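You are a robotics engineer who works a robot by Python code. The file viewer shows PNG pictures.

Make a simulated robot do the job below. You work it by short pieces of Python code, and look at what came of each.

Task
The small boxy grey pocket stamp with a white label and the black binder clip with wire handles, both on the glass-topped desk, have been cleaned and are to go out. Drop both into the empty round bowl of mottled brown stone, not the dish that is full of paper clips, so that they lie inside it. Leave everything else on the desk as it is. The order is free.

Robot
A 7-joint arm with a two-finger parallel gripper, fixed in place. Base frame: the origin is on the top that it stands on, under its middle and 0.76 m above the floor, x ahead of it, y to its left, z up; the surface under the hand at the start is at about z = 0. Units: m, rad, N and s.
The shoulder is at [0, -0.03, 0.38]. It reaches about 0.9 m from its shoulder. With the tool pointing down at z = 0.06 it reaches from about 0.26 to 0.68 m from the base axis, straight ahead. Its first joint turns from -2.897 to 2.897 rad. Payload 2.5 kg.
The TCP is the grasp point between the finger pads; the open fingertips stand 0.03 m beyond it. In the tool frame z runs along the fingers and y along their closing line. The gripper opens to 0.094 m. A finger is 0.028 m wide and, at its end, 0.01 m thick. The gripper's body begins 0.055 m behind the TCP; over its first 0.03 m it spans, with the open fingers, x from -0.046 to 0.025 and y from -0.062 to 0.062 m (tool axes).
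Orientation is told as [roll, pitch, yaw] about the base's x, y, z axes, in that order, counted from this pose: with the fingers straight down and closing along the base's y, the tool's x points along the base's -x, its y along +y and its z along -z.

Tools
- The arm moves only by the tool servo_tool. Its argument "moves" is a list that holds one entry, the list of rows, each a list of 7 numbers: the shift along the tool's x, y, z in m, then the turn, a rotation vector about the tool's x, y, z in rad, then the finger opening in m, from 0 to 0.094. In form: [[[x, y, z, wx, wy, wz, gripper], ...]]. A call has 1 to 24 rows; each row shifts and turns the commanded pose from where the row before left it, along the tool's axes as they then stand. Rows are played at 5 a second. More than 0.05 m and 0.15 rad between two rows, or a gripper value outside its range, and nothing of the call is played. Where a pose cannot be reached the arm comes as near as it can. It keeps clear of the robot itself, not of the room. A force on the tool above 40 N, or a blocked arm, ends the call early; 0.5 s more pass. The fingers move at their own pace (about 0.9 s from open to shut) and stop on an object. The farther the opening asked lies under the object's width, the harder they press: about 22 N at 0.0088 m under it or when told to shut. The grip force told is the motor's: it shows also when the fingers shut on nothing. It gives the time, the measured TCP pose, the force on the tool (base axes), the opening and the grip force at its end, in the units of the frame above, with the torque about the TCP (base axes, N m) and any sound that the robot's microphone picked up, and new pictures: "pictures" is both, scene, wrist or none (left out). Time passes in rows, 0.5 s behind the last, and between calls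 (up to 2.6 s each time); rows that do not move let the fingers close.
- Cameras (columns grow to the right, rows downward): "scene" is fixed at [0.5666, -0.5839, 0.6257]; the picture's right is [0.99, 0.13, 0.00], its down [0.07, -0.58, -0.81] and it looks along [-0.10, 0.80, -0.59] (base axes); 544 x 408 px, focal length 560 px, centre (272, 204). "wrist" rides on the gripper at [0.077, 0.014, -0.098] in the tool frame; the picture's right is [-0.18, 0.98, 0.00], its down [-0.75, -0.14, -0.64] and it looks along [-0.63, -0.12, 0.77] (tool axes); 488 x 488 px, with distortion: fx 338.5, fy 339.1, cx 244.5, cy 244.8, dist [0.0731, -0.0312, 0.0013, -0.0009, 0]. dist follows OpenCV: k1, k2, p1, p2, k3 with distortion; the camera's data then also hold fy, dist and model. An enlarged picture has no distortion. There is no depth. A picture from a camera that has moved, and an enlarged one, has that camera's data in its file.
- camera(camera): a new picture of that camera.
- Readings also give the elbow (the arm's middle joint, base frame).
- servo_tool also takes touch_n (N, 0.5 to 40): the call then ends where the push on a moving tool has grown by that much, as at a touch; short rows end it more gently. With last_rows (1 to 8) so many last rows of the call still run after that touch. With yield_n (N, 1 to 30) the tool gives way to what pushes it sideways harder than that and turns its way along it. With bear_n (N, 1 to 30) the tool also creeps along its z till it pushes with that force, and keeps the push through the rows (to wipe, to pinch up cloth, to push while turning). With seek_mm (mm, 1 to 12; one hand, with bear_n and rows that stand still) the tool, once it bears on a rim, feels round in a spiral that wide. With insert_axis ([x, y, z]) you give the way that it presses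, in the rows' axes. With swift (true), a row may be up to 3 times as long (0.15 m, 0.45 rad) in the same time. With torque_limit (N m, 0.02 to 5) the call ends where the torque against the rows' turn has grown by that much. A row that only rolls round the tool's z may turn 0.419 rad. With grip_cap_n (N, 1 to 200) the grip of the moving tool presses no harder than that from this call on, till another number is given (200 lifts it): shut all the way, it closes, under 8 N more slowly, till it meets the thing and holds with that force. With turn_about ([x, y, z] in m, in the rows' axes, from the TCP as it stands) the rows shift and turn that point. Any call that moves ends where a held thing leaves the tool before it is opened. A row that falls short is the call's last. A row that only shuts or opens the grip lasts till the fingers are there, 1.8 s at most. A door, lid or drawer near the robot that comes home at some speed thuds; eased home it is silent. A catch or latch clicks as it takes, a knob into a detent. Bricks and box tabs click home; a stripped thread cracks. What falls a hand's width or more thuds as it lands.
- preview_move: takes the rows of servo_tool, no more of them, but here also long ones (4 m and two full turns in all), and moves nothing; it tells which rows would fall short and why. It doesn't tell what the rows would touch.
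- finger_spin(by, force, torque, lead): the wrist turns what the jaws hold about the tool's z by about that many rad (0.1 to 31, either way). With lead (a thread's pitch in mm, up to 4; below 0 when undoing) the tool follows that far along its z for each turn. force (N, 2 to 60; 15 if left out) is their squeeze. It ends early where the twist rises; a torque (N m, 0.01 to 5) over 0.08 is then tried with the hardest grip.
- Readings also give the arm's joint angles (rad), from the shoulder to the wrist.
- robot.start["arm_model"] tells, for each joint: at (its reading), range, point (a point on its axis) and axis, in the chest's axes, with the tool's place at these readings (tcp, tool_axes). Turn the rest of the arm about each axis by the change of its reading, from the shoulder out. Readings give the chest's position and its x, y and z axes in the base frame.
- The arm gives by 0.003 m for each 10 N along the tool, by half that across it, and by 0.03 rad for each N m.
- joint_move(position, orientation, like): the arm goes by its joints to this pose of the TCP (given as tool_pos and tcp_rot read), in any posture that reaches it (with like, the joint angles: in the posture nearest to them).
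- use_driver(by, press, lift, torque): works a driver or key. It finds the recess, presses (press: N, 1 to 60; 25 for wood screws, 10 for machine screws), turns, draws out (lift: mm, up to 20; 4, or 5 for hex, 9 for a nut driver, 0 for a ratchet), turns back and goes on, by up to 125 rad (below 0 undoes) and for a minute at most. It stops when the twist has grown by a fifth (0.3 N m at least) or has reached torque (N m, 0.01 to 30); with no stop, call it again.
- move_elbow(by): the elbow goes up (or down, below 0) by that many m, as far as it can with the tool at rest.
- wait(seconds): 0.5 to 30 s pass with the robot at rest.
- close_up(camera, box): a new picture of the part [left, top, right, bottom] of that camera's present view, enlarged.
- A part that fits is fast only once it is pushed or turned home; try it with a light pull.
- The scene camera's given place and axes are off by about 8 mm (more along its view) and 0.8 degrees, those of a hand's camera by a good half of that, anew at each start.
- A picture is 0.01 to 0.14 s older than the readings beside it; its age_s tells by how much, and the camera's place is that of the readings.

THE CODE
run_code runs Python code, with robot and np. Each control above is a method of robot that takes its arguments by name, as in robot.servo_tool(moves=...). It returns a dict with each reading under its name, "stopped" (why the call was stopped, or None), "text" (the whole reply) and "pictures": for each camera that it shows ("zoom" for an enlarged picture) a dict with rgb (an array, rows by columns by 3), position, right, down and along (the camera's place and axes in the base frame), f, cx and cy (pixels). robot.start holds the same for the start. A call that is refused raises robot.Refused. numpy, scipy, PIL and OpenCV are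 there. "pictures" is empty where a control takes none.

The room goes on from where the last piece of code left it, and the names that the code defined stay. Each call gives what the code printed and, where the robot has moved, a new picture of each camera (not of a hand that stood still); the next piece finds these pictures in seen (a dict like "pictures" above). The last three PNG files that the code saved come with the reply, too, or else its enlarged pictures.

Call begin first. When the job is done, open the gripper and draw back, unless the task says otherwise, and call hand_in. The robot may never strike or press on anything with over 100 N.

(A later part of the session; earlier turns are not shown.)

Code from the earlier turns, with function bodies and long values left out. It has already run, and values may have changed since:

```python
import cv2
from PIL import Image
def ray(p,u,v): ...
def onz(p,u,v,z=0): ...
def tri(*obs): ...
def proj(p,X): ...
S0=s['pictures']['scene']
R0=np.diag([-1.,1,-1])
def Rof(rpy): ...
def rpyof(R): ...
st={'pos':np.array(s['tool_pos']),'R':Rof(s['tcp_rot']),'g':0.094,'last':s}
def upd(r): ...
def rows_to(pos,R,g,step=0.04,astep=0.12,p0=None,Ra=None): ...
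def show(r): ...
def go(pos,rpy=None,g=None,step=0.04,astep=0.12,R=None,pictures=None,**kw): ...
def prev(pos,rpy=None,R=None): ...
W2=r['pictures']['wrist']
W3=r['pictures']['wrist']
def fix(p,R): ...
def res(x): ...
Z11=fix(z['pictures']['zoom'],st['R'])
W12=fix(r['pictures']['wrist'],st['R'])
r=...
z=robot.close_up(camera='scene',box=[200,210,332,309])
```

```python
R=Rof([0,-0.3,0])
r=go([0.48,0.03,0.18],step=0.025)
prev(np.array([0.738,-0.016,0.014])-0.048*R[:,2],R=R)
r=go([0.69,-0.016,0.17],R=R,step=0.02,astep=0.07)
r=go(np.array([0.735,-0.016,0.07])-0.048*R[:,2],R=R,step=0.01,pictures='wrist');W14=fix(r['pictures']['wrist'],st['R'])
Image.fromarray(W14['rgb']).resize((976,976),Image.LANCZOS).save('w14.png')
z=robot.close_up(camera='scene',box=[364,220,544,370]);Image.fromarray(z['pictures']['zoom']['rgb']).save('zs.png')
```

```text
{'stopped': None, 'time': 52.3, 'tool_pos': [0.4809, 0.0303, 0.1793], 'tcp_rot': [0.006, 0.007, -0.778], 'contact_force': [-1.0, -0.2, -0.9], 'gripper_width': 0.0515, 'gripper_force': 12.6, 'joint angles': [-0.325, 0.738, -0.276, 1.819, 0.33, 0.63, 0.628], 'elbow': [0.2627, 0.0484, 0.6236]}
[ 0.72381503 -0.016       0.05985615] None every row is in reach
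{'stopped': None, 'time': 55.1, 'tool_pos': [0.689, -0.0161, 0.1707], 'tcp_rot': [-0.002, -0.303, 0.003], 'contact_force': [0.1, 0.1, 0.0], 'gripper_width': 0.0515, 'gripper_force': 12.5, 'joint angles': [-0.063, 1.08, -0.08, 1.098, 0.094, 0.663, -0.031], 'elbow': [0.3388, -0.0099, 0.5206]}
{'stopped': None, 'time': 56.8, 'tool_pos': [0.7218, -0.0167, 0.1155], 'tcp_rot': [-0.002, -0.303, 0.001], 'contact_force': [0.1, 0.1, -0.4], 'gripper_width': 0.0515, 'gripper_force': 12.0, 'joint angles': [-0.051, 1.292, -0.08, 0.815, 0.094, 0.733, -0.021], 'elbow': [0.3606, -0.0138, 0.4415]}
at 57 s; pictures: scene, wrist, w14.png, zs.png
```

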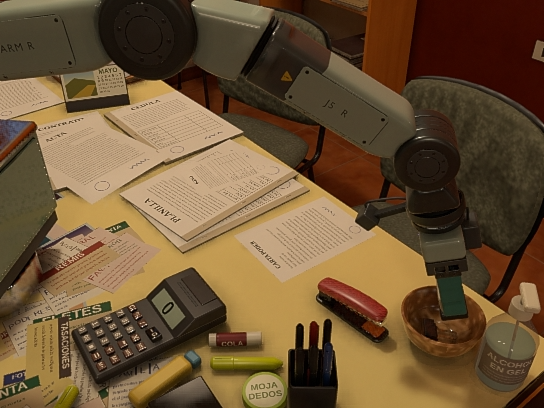

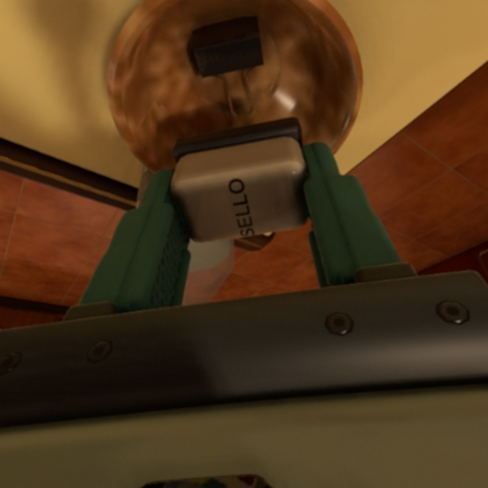

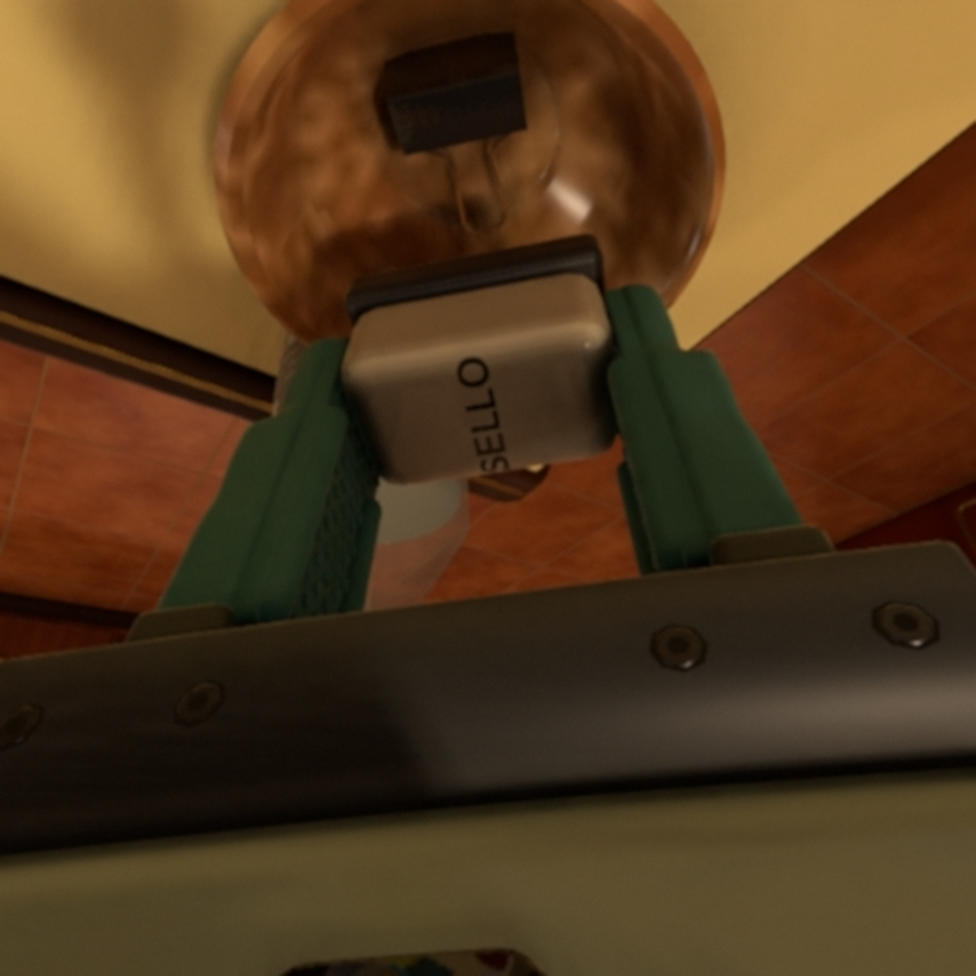

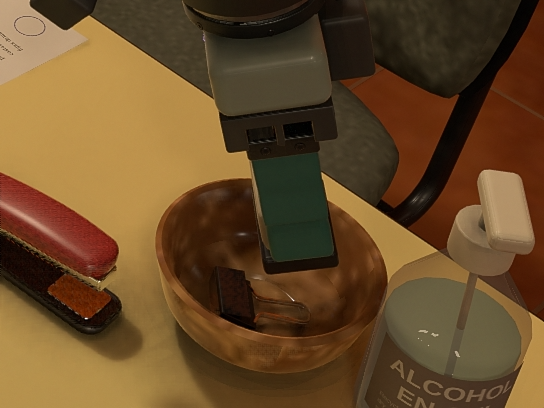

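```python
r=go(np.array([0.738,-0.016,0.04])-0.048*R[:,2],R=R,step=0.005,touch_n=2.5)
if not r['stopped']:
    r=go(np.array([0.738,-0.016,0.015])-0.048*R[:,2],R=R,step=0.002,touch_n=2.0)
print(st['pos']+0.048*st['R'][:,2])
z=robot.close_up(camera='scene',box=[384,250,524,365]);Image.fromarray(z['pictures']['zoom']['rgb']).save('zs.png')
```

```text
{'stopped': None, 'time': 58.4, 'tool_pos': [0.7234, -0.0168, 0.0871], 'tcp_rot': [-0.002, -0.303, 0.001], 'contact_force': [-0.4, -0.2, -0.3], 'gripper_width': 0.0515, 'gripper_force': 12.2, 'joint angles': [-0.049, 1.363, -0.079, 0.754, 0.094, 0.723, -0.017], 'elbow': [0.3652, -0.0132, 0.4196]}
{'stopped': "stopped in row 12: the force on the tool changed by as much as was asked; the commanded pose now lies on the row's line, as far along as the tool got", 'time': 61.4, 'tool_pos': [0.7241, -0.0145, 0.0683], 'tcp_rot': [0.002, -0.297, 0.0], 'contact_force': [-0.3, 1.0, -0.4], 'gripper_width': 0.0515, 'gripper_force': 12.4, 'joint angles': [-0.047, 1.417, -0.075, 0.696, 0.096, 0.733, -0.016], 'elbow': [0.3651, -0.0176, 0.4004]}
[ 0.73814731 -0.014404    0.02240159]
at 61 s; pictures: scene, wrist, zs.png
```

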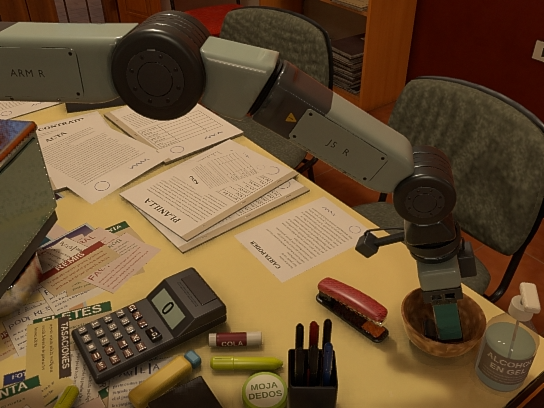

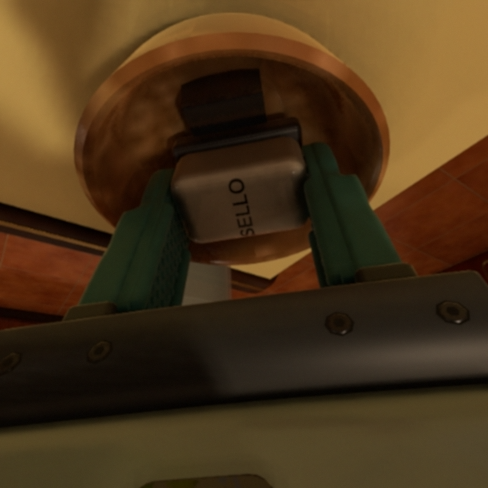

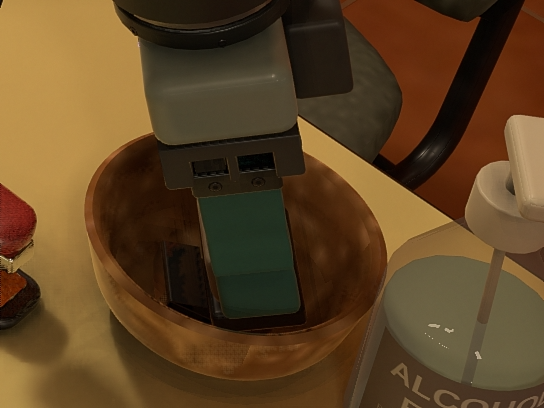

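```python
st['g']=0.061
r=robot.servo_tool(moves=[[[0,0,0,0,0,0,0.061]]*4]);upd(r);print(r['text'])
r=go(st['pos']-0.045*st['R'][:,2],step=0.005,touch_n=4)
if not r['stopped']:
    r=go([0.67,-0.016,0.17],[0,-0.1,0],step=0.02)
    r=go([0.67,-0.016,0.17],[0,-0.1,0],g=0.094,pictures='wrist');W15=fix(r['pictures']['wrist'],st['R'])
    u,v=proj(W15,[0.726,-0.016,0.03])
    z=robot.close_up(camera='wrist',box=[int(u-100),max(0,int(v-100)),int(u+100),max(0,int(v-100))+200]);Z15=fix(z['pictures']['zoom'],st['R'])
    Image.fromarray(Z15['rgb']).resize((976,976),Image.LANCZOS).save('z15.png')
z=robot.close_up(camera='scene',box=[384,270,504,360]);ZS3=z['pictures']['zoom'];Image.fromarray(ZS3['rgb']).resize((1088,816),Image.LANCZOS).save('zs.png')
```

```text
time: 62.5
tool_pos: [0.7236, -0.0147, 0.0682]
tcp_rot: [0.002, -0.297, 0.0]
contact_force: [-0.1, 0.0, 0.1]
mean force: [0.19, -0.03, 0.01]
wrist_torque: [-0.01, -0.01, 0.02]
gripper_width: 0.0615
gripper_force: 0.0
joint angles: [-0.047, 1.415, -0.075, 0.703, 0.096, 0.73, -0.016]
elbow: [0.3644, -0.0162, 0.4008]
joints allow a turn about the tool's z of: [3.316, -3.316]
chest position: [-0.0001, -0.0001, 0.3793]
chest axes: [[1.0, 0.0, 0.0], [0.0, 1.0, 0.0], [0.0, 0.0, 1.0]]
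{'stopped': None, 'time': 65.0, 'tool_pos': [0.7101, -0.0147, 0.1107], 'tcp_rot': [0.002, -0.297, 0.0], 'contact_force': [0.1, 0.5, 0.3], 'gripper_width': 0.0615, 'gripper_force': 0.1, 'joint angles': [-0.052, 1.264, -0.072, 0.895, 0.094, 0.688, -0.024], 'elbow': [0.359, -0.0131, 0.4548]}
{'stopped': None, 'time': 66.2, 'tool_pos': [0.6708, -0.0172, 0.171], 'tcp_rot': [0.005, -0.103, -0.003], 'contact_force': [0.7, 0.9, 0.2], 'gripper_width': 0.0615, 'gripper_force': 0.0, 'joint angles': [-0.049, 1.141, -0.073, 0.935, 0.086, 0.967, -0.023], 'elbow': [0.3473, -0.0175, 0.4975]}
{'stopped': None, 'time': 67.0, 'tool_pos': [0.6683, -0.0164, 0.169], 'tcp_rot': [-0.003, -0.101, 0.0], 'contact_force': [0.5, 0.2, 0.0], 'gripper_width': 0.094, 'gripper_force': 0.1, 'joint angles': [-0.058, 1.14, -0.08, 0.944, 0.08, 0.958, -0.016], 'elbow': [0.3505, -0.0125, 0.4998]}
at 67 s; pictures: scene, wrist, z15.png, zs.png
```

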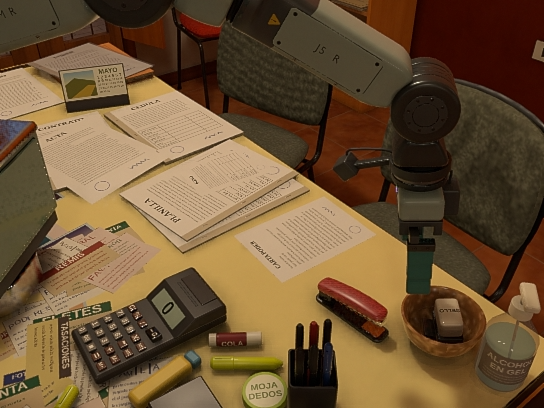

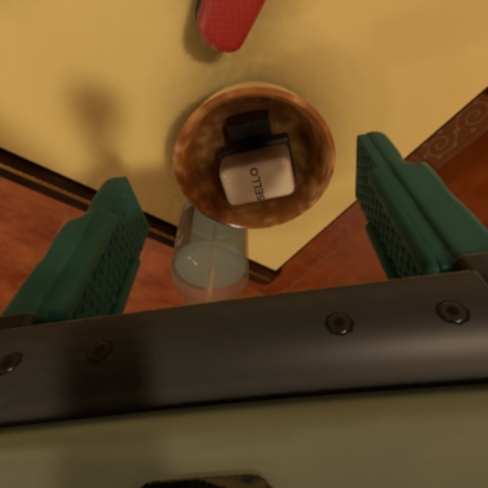

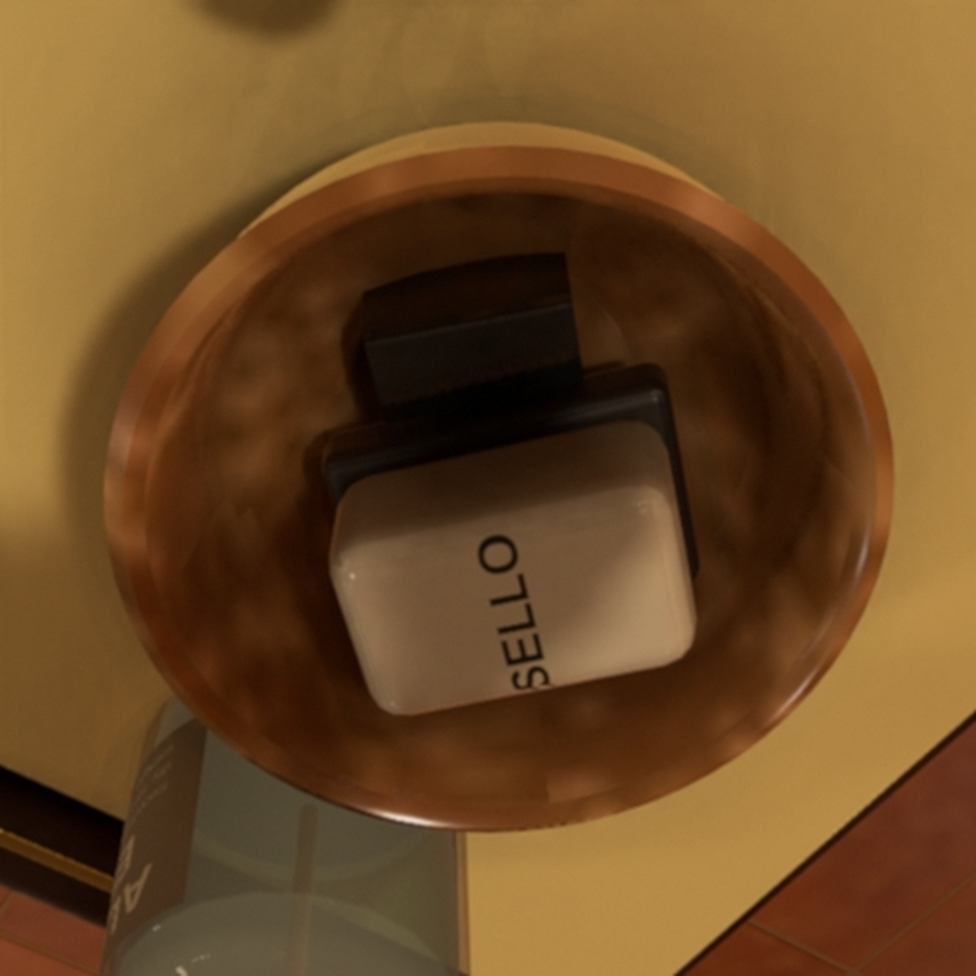

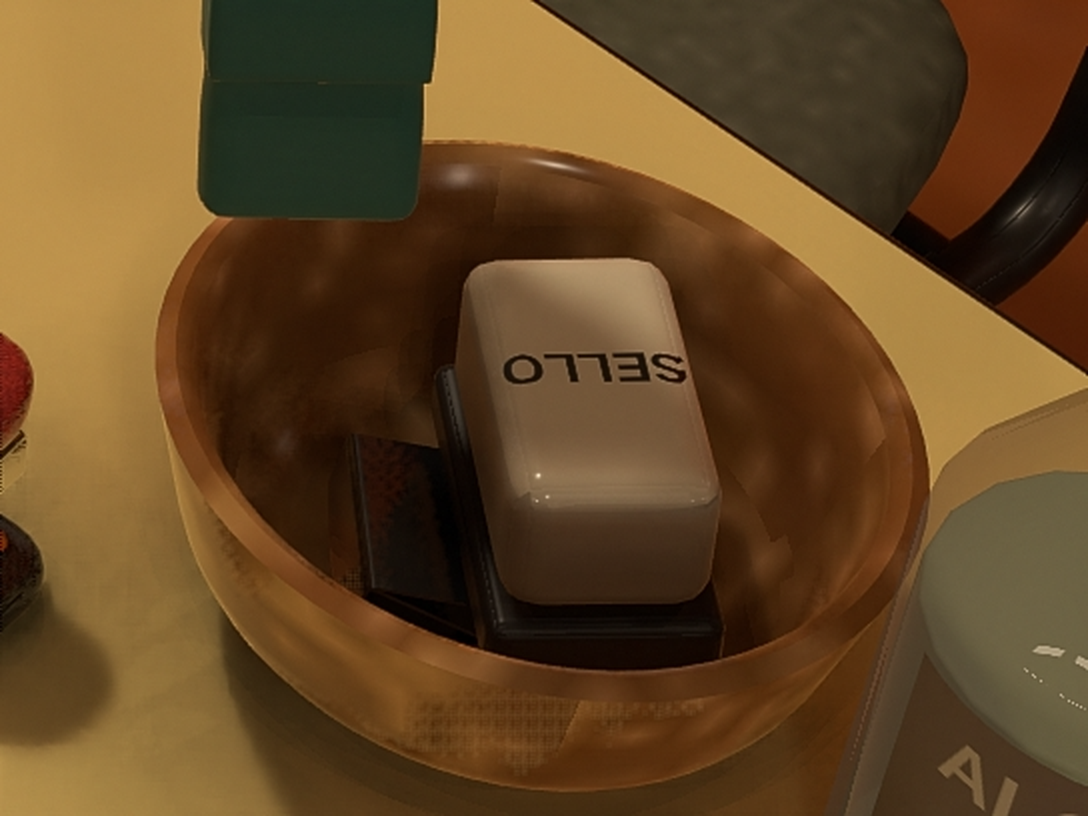

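```python
r=go([0.58,0.02,0.27],[0,0,0],step=0.03)
r=go([0.345,0.146,0.339],[0,0,0],step=0.04)
robot.wait(seconds=3)
S1=robot.camera(camera='scene')['pictures']['scene']
d=cv2.absdiff(cv2.GaussianBlur(S0['rgb'],(3,3),0),cv2.GaussianBlur(S1['rgb'],(3,3),0))
Image.fromarray(np.vstack([np.hstack([S0['rgb'],S1['rgb']]),np.hstack([np.clip(d.astype(int)*4,0,255).astype('uint8'),robot.close_up(camera='scene',box=[384,270,504,360])['pictures']['zoom']['rgb']])])).save('cmp.png')
```

```text
{'stopped': None, 'time': 68.5, 'tool_pos': [0.5825, 0.0211, 0.2718], 'tcp_rot': [-0.001, 0.001, -0.001], 'contact_force': [0.1, 0.7, -0.5], 'gripper_width': 0.094, 'gripper_force': 0.0, 'joint angles': [-0.138, 0.792, -0.086, 1.318, 0.068, 1.035, 0.044], 'elbow': [0.2827, 0.0021, 0.6111]}
{'stopped': None, 'time': 70.5, 'tool_pos': [0.3444, 0.144, 0.3397], 'tcp_rot': [-0.001, 0.003, -0.001], 'contact_force': [-0.2, 0.6, -0.9], 'gripper_width': 0.094, 'gripper_force': 0.0, 'joint angles': [-0.503, 0.222, -0.038, 2.065, 0.009, 0.859, 0.461], 'elbow': [0.0995, 0.0241, 0.7275]}
at 73 s; pictures: scene, wrist, cmp.png
```

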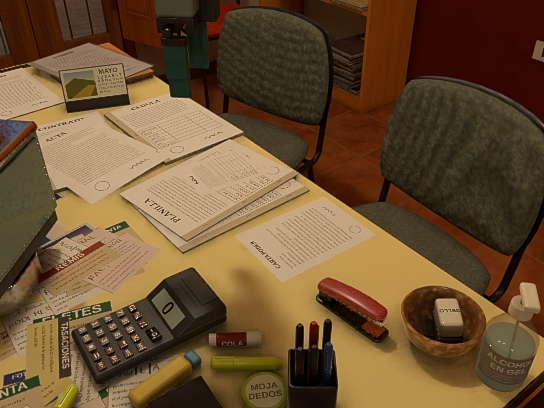

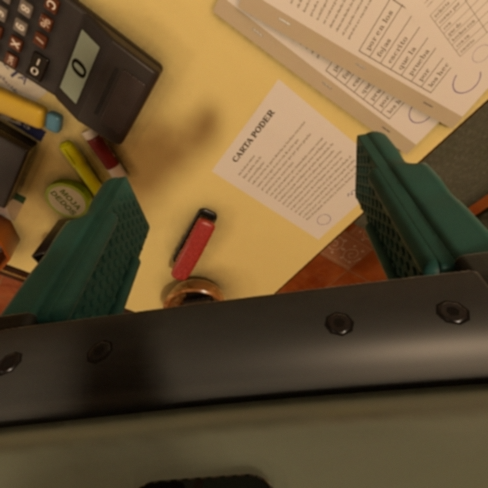

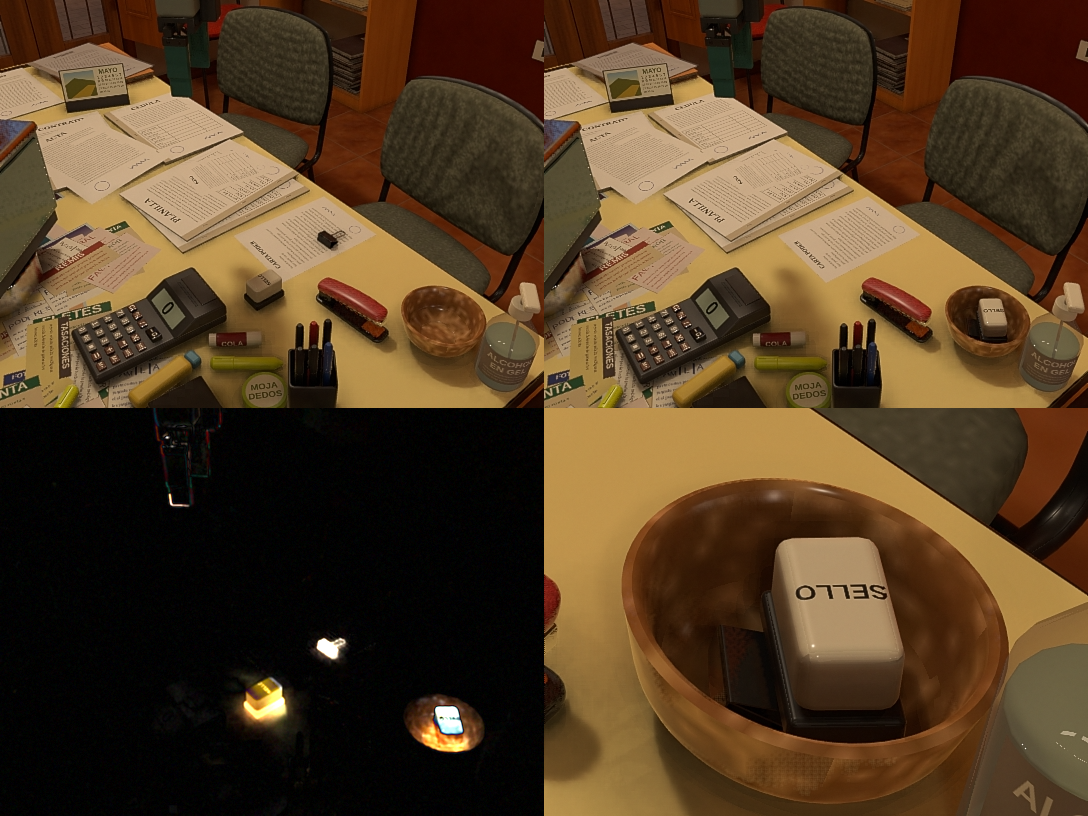

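Request:
hand_in()

```text
Handed in.
```

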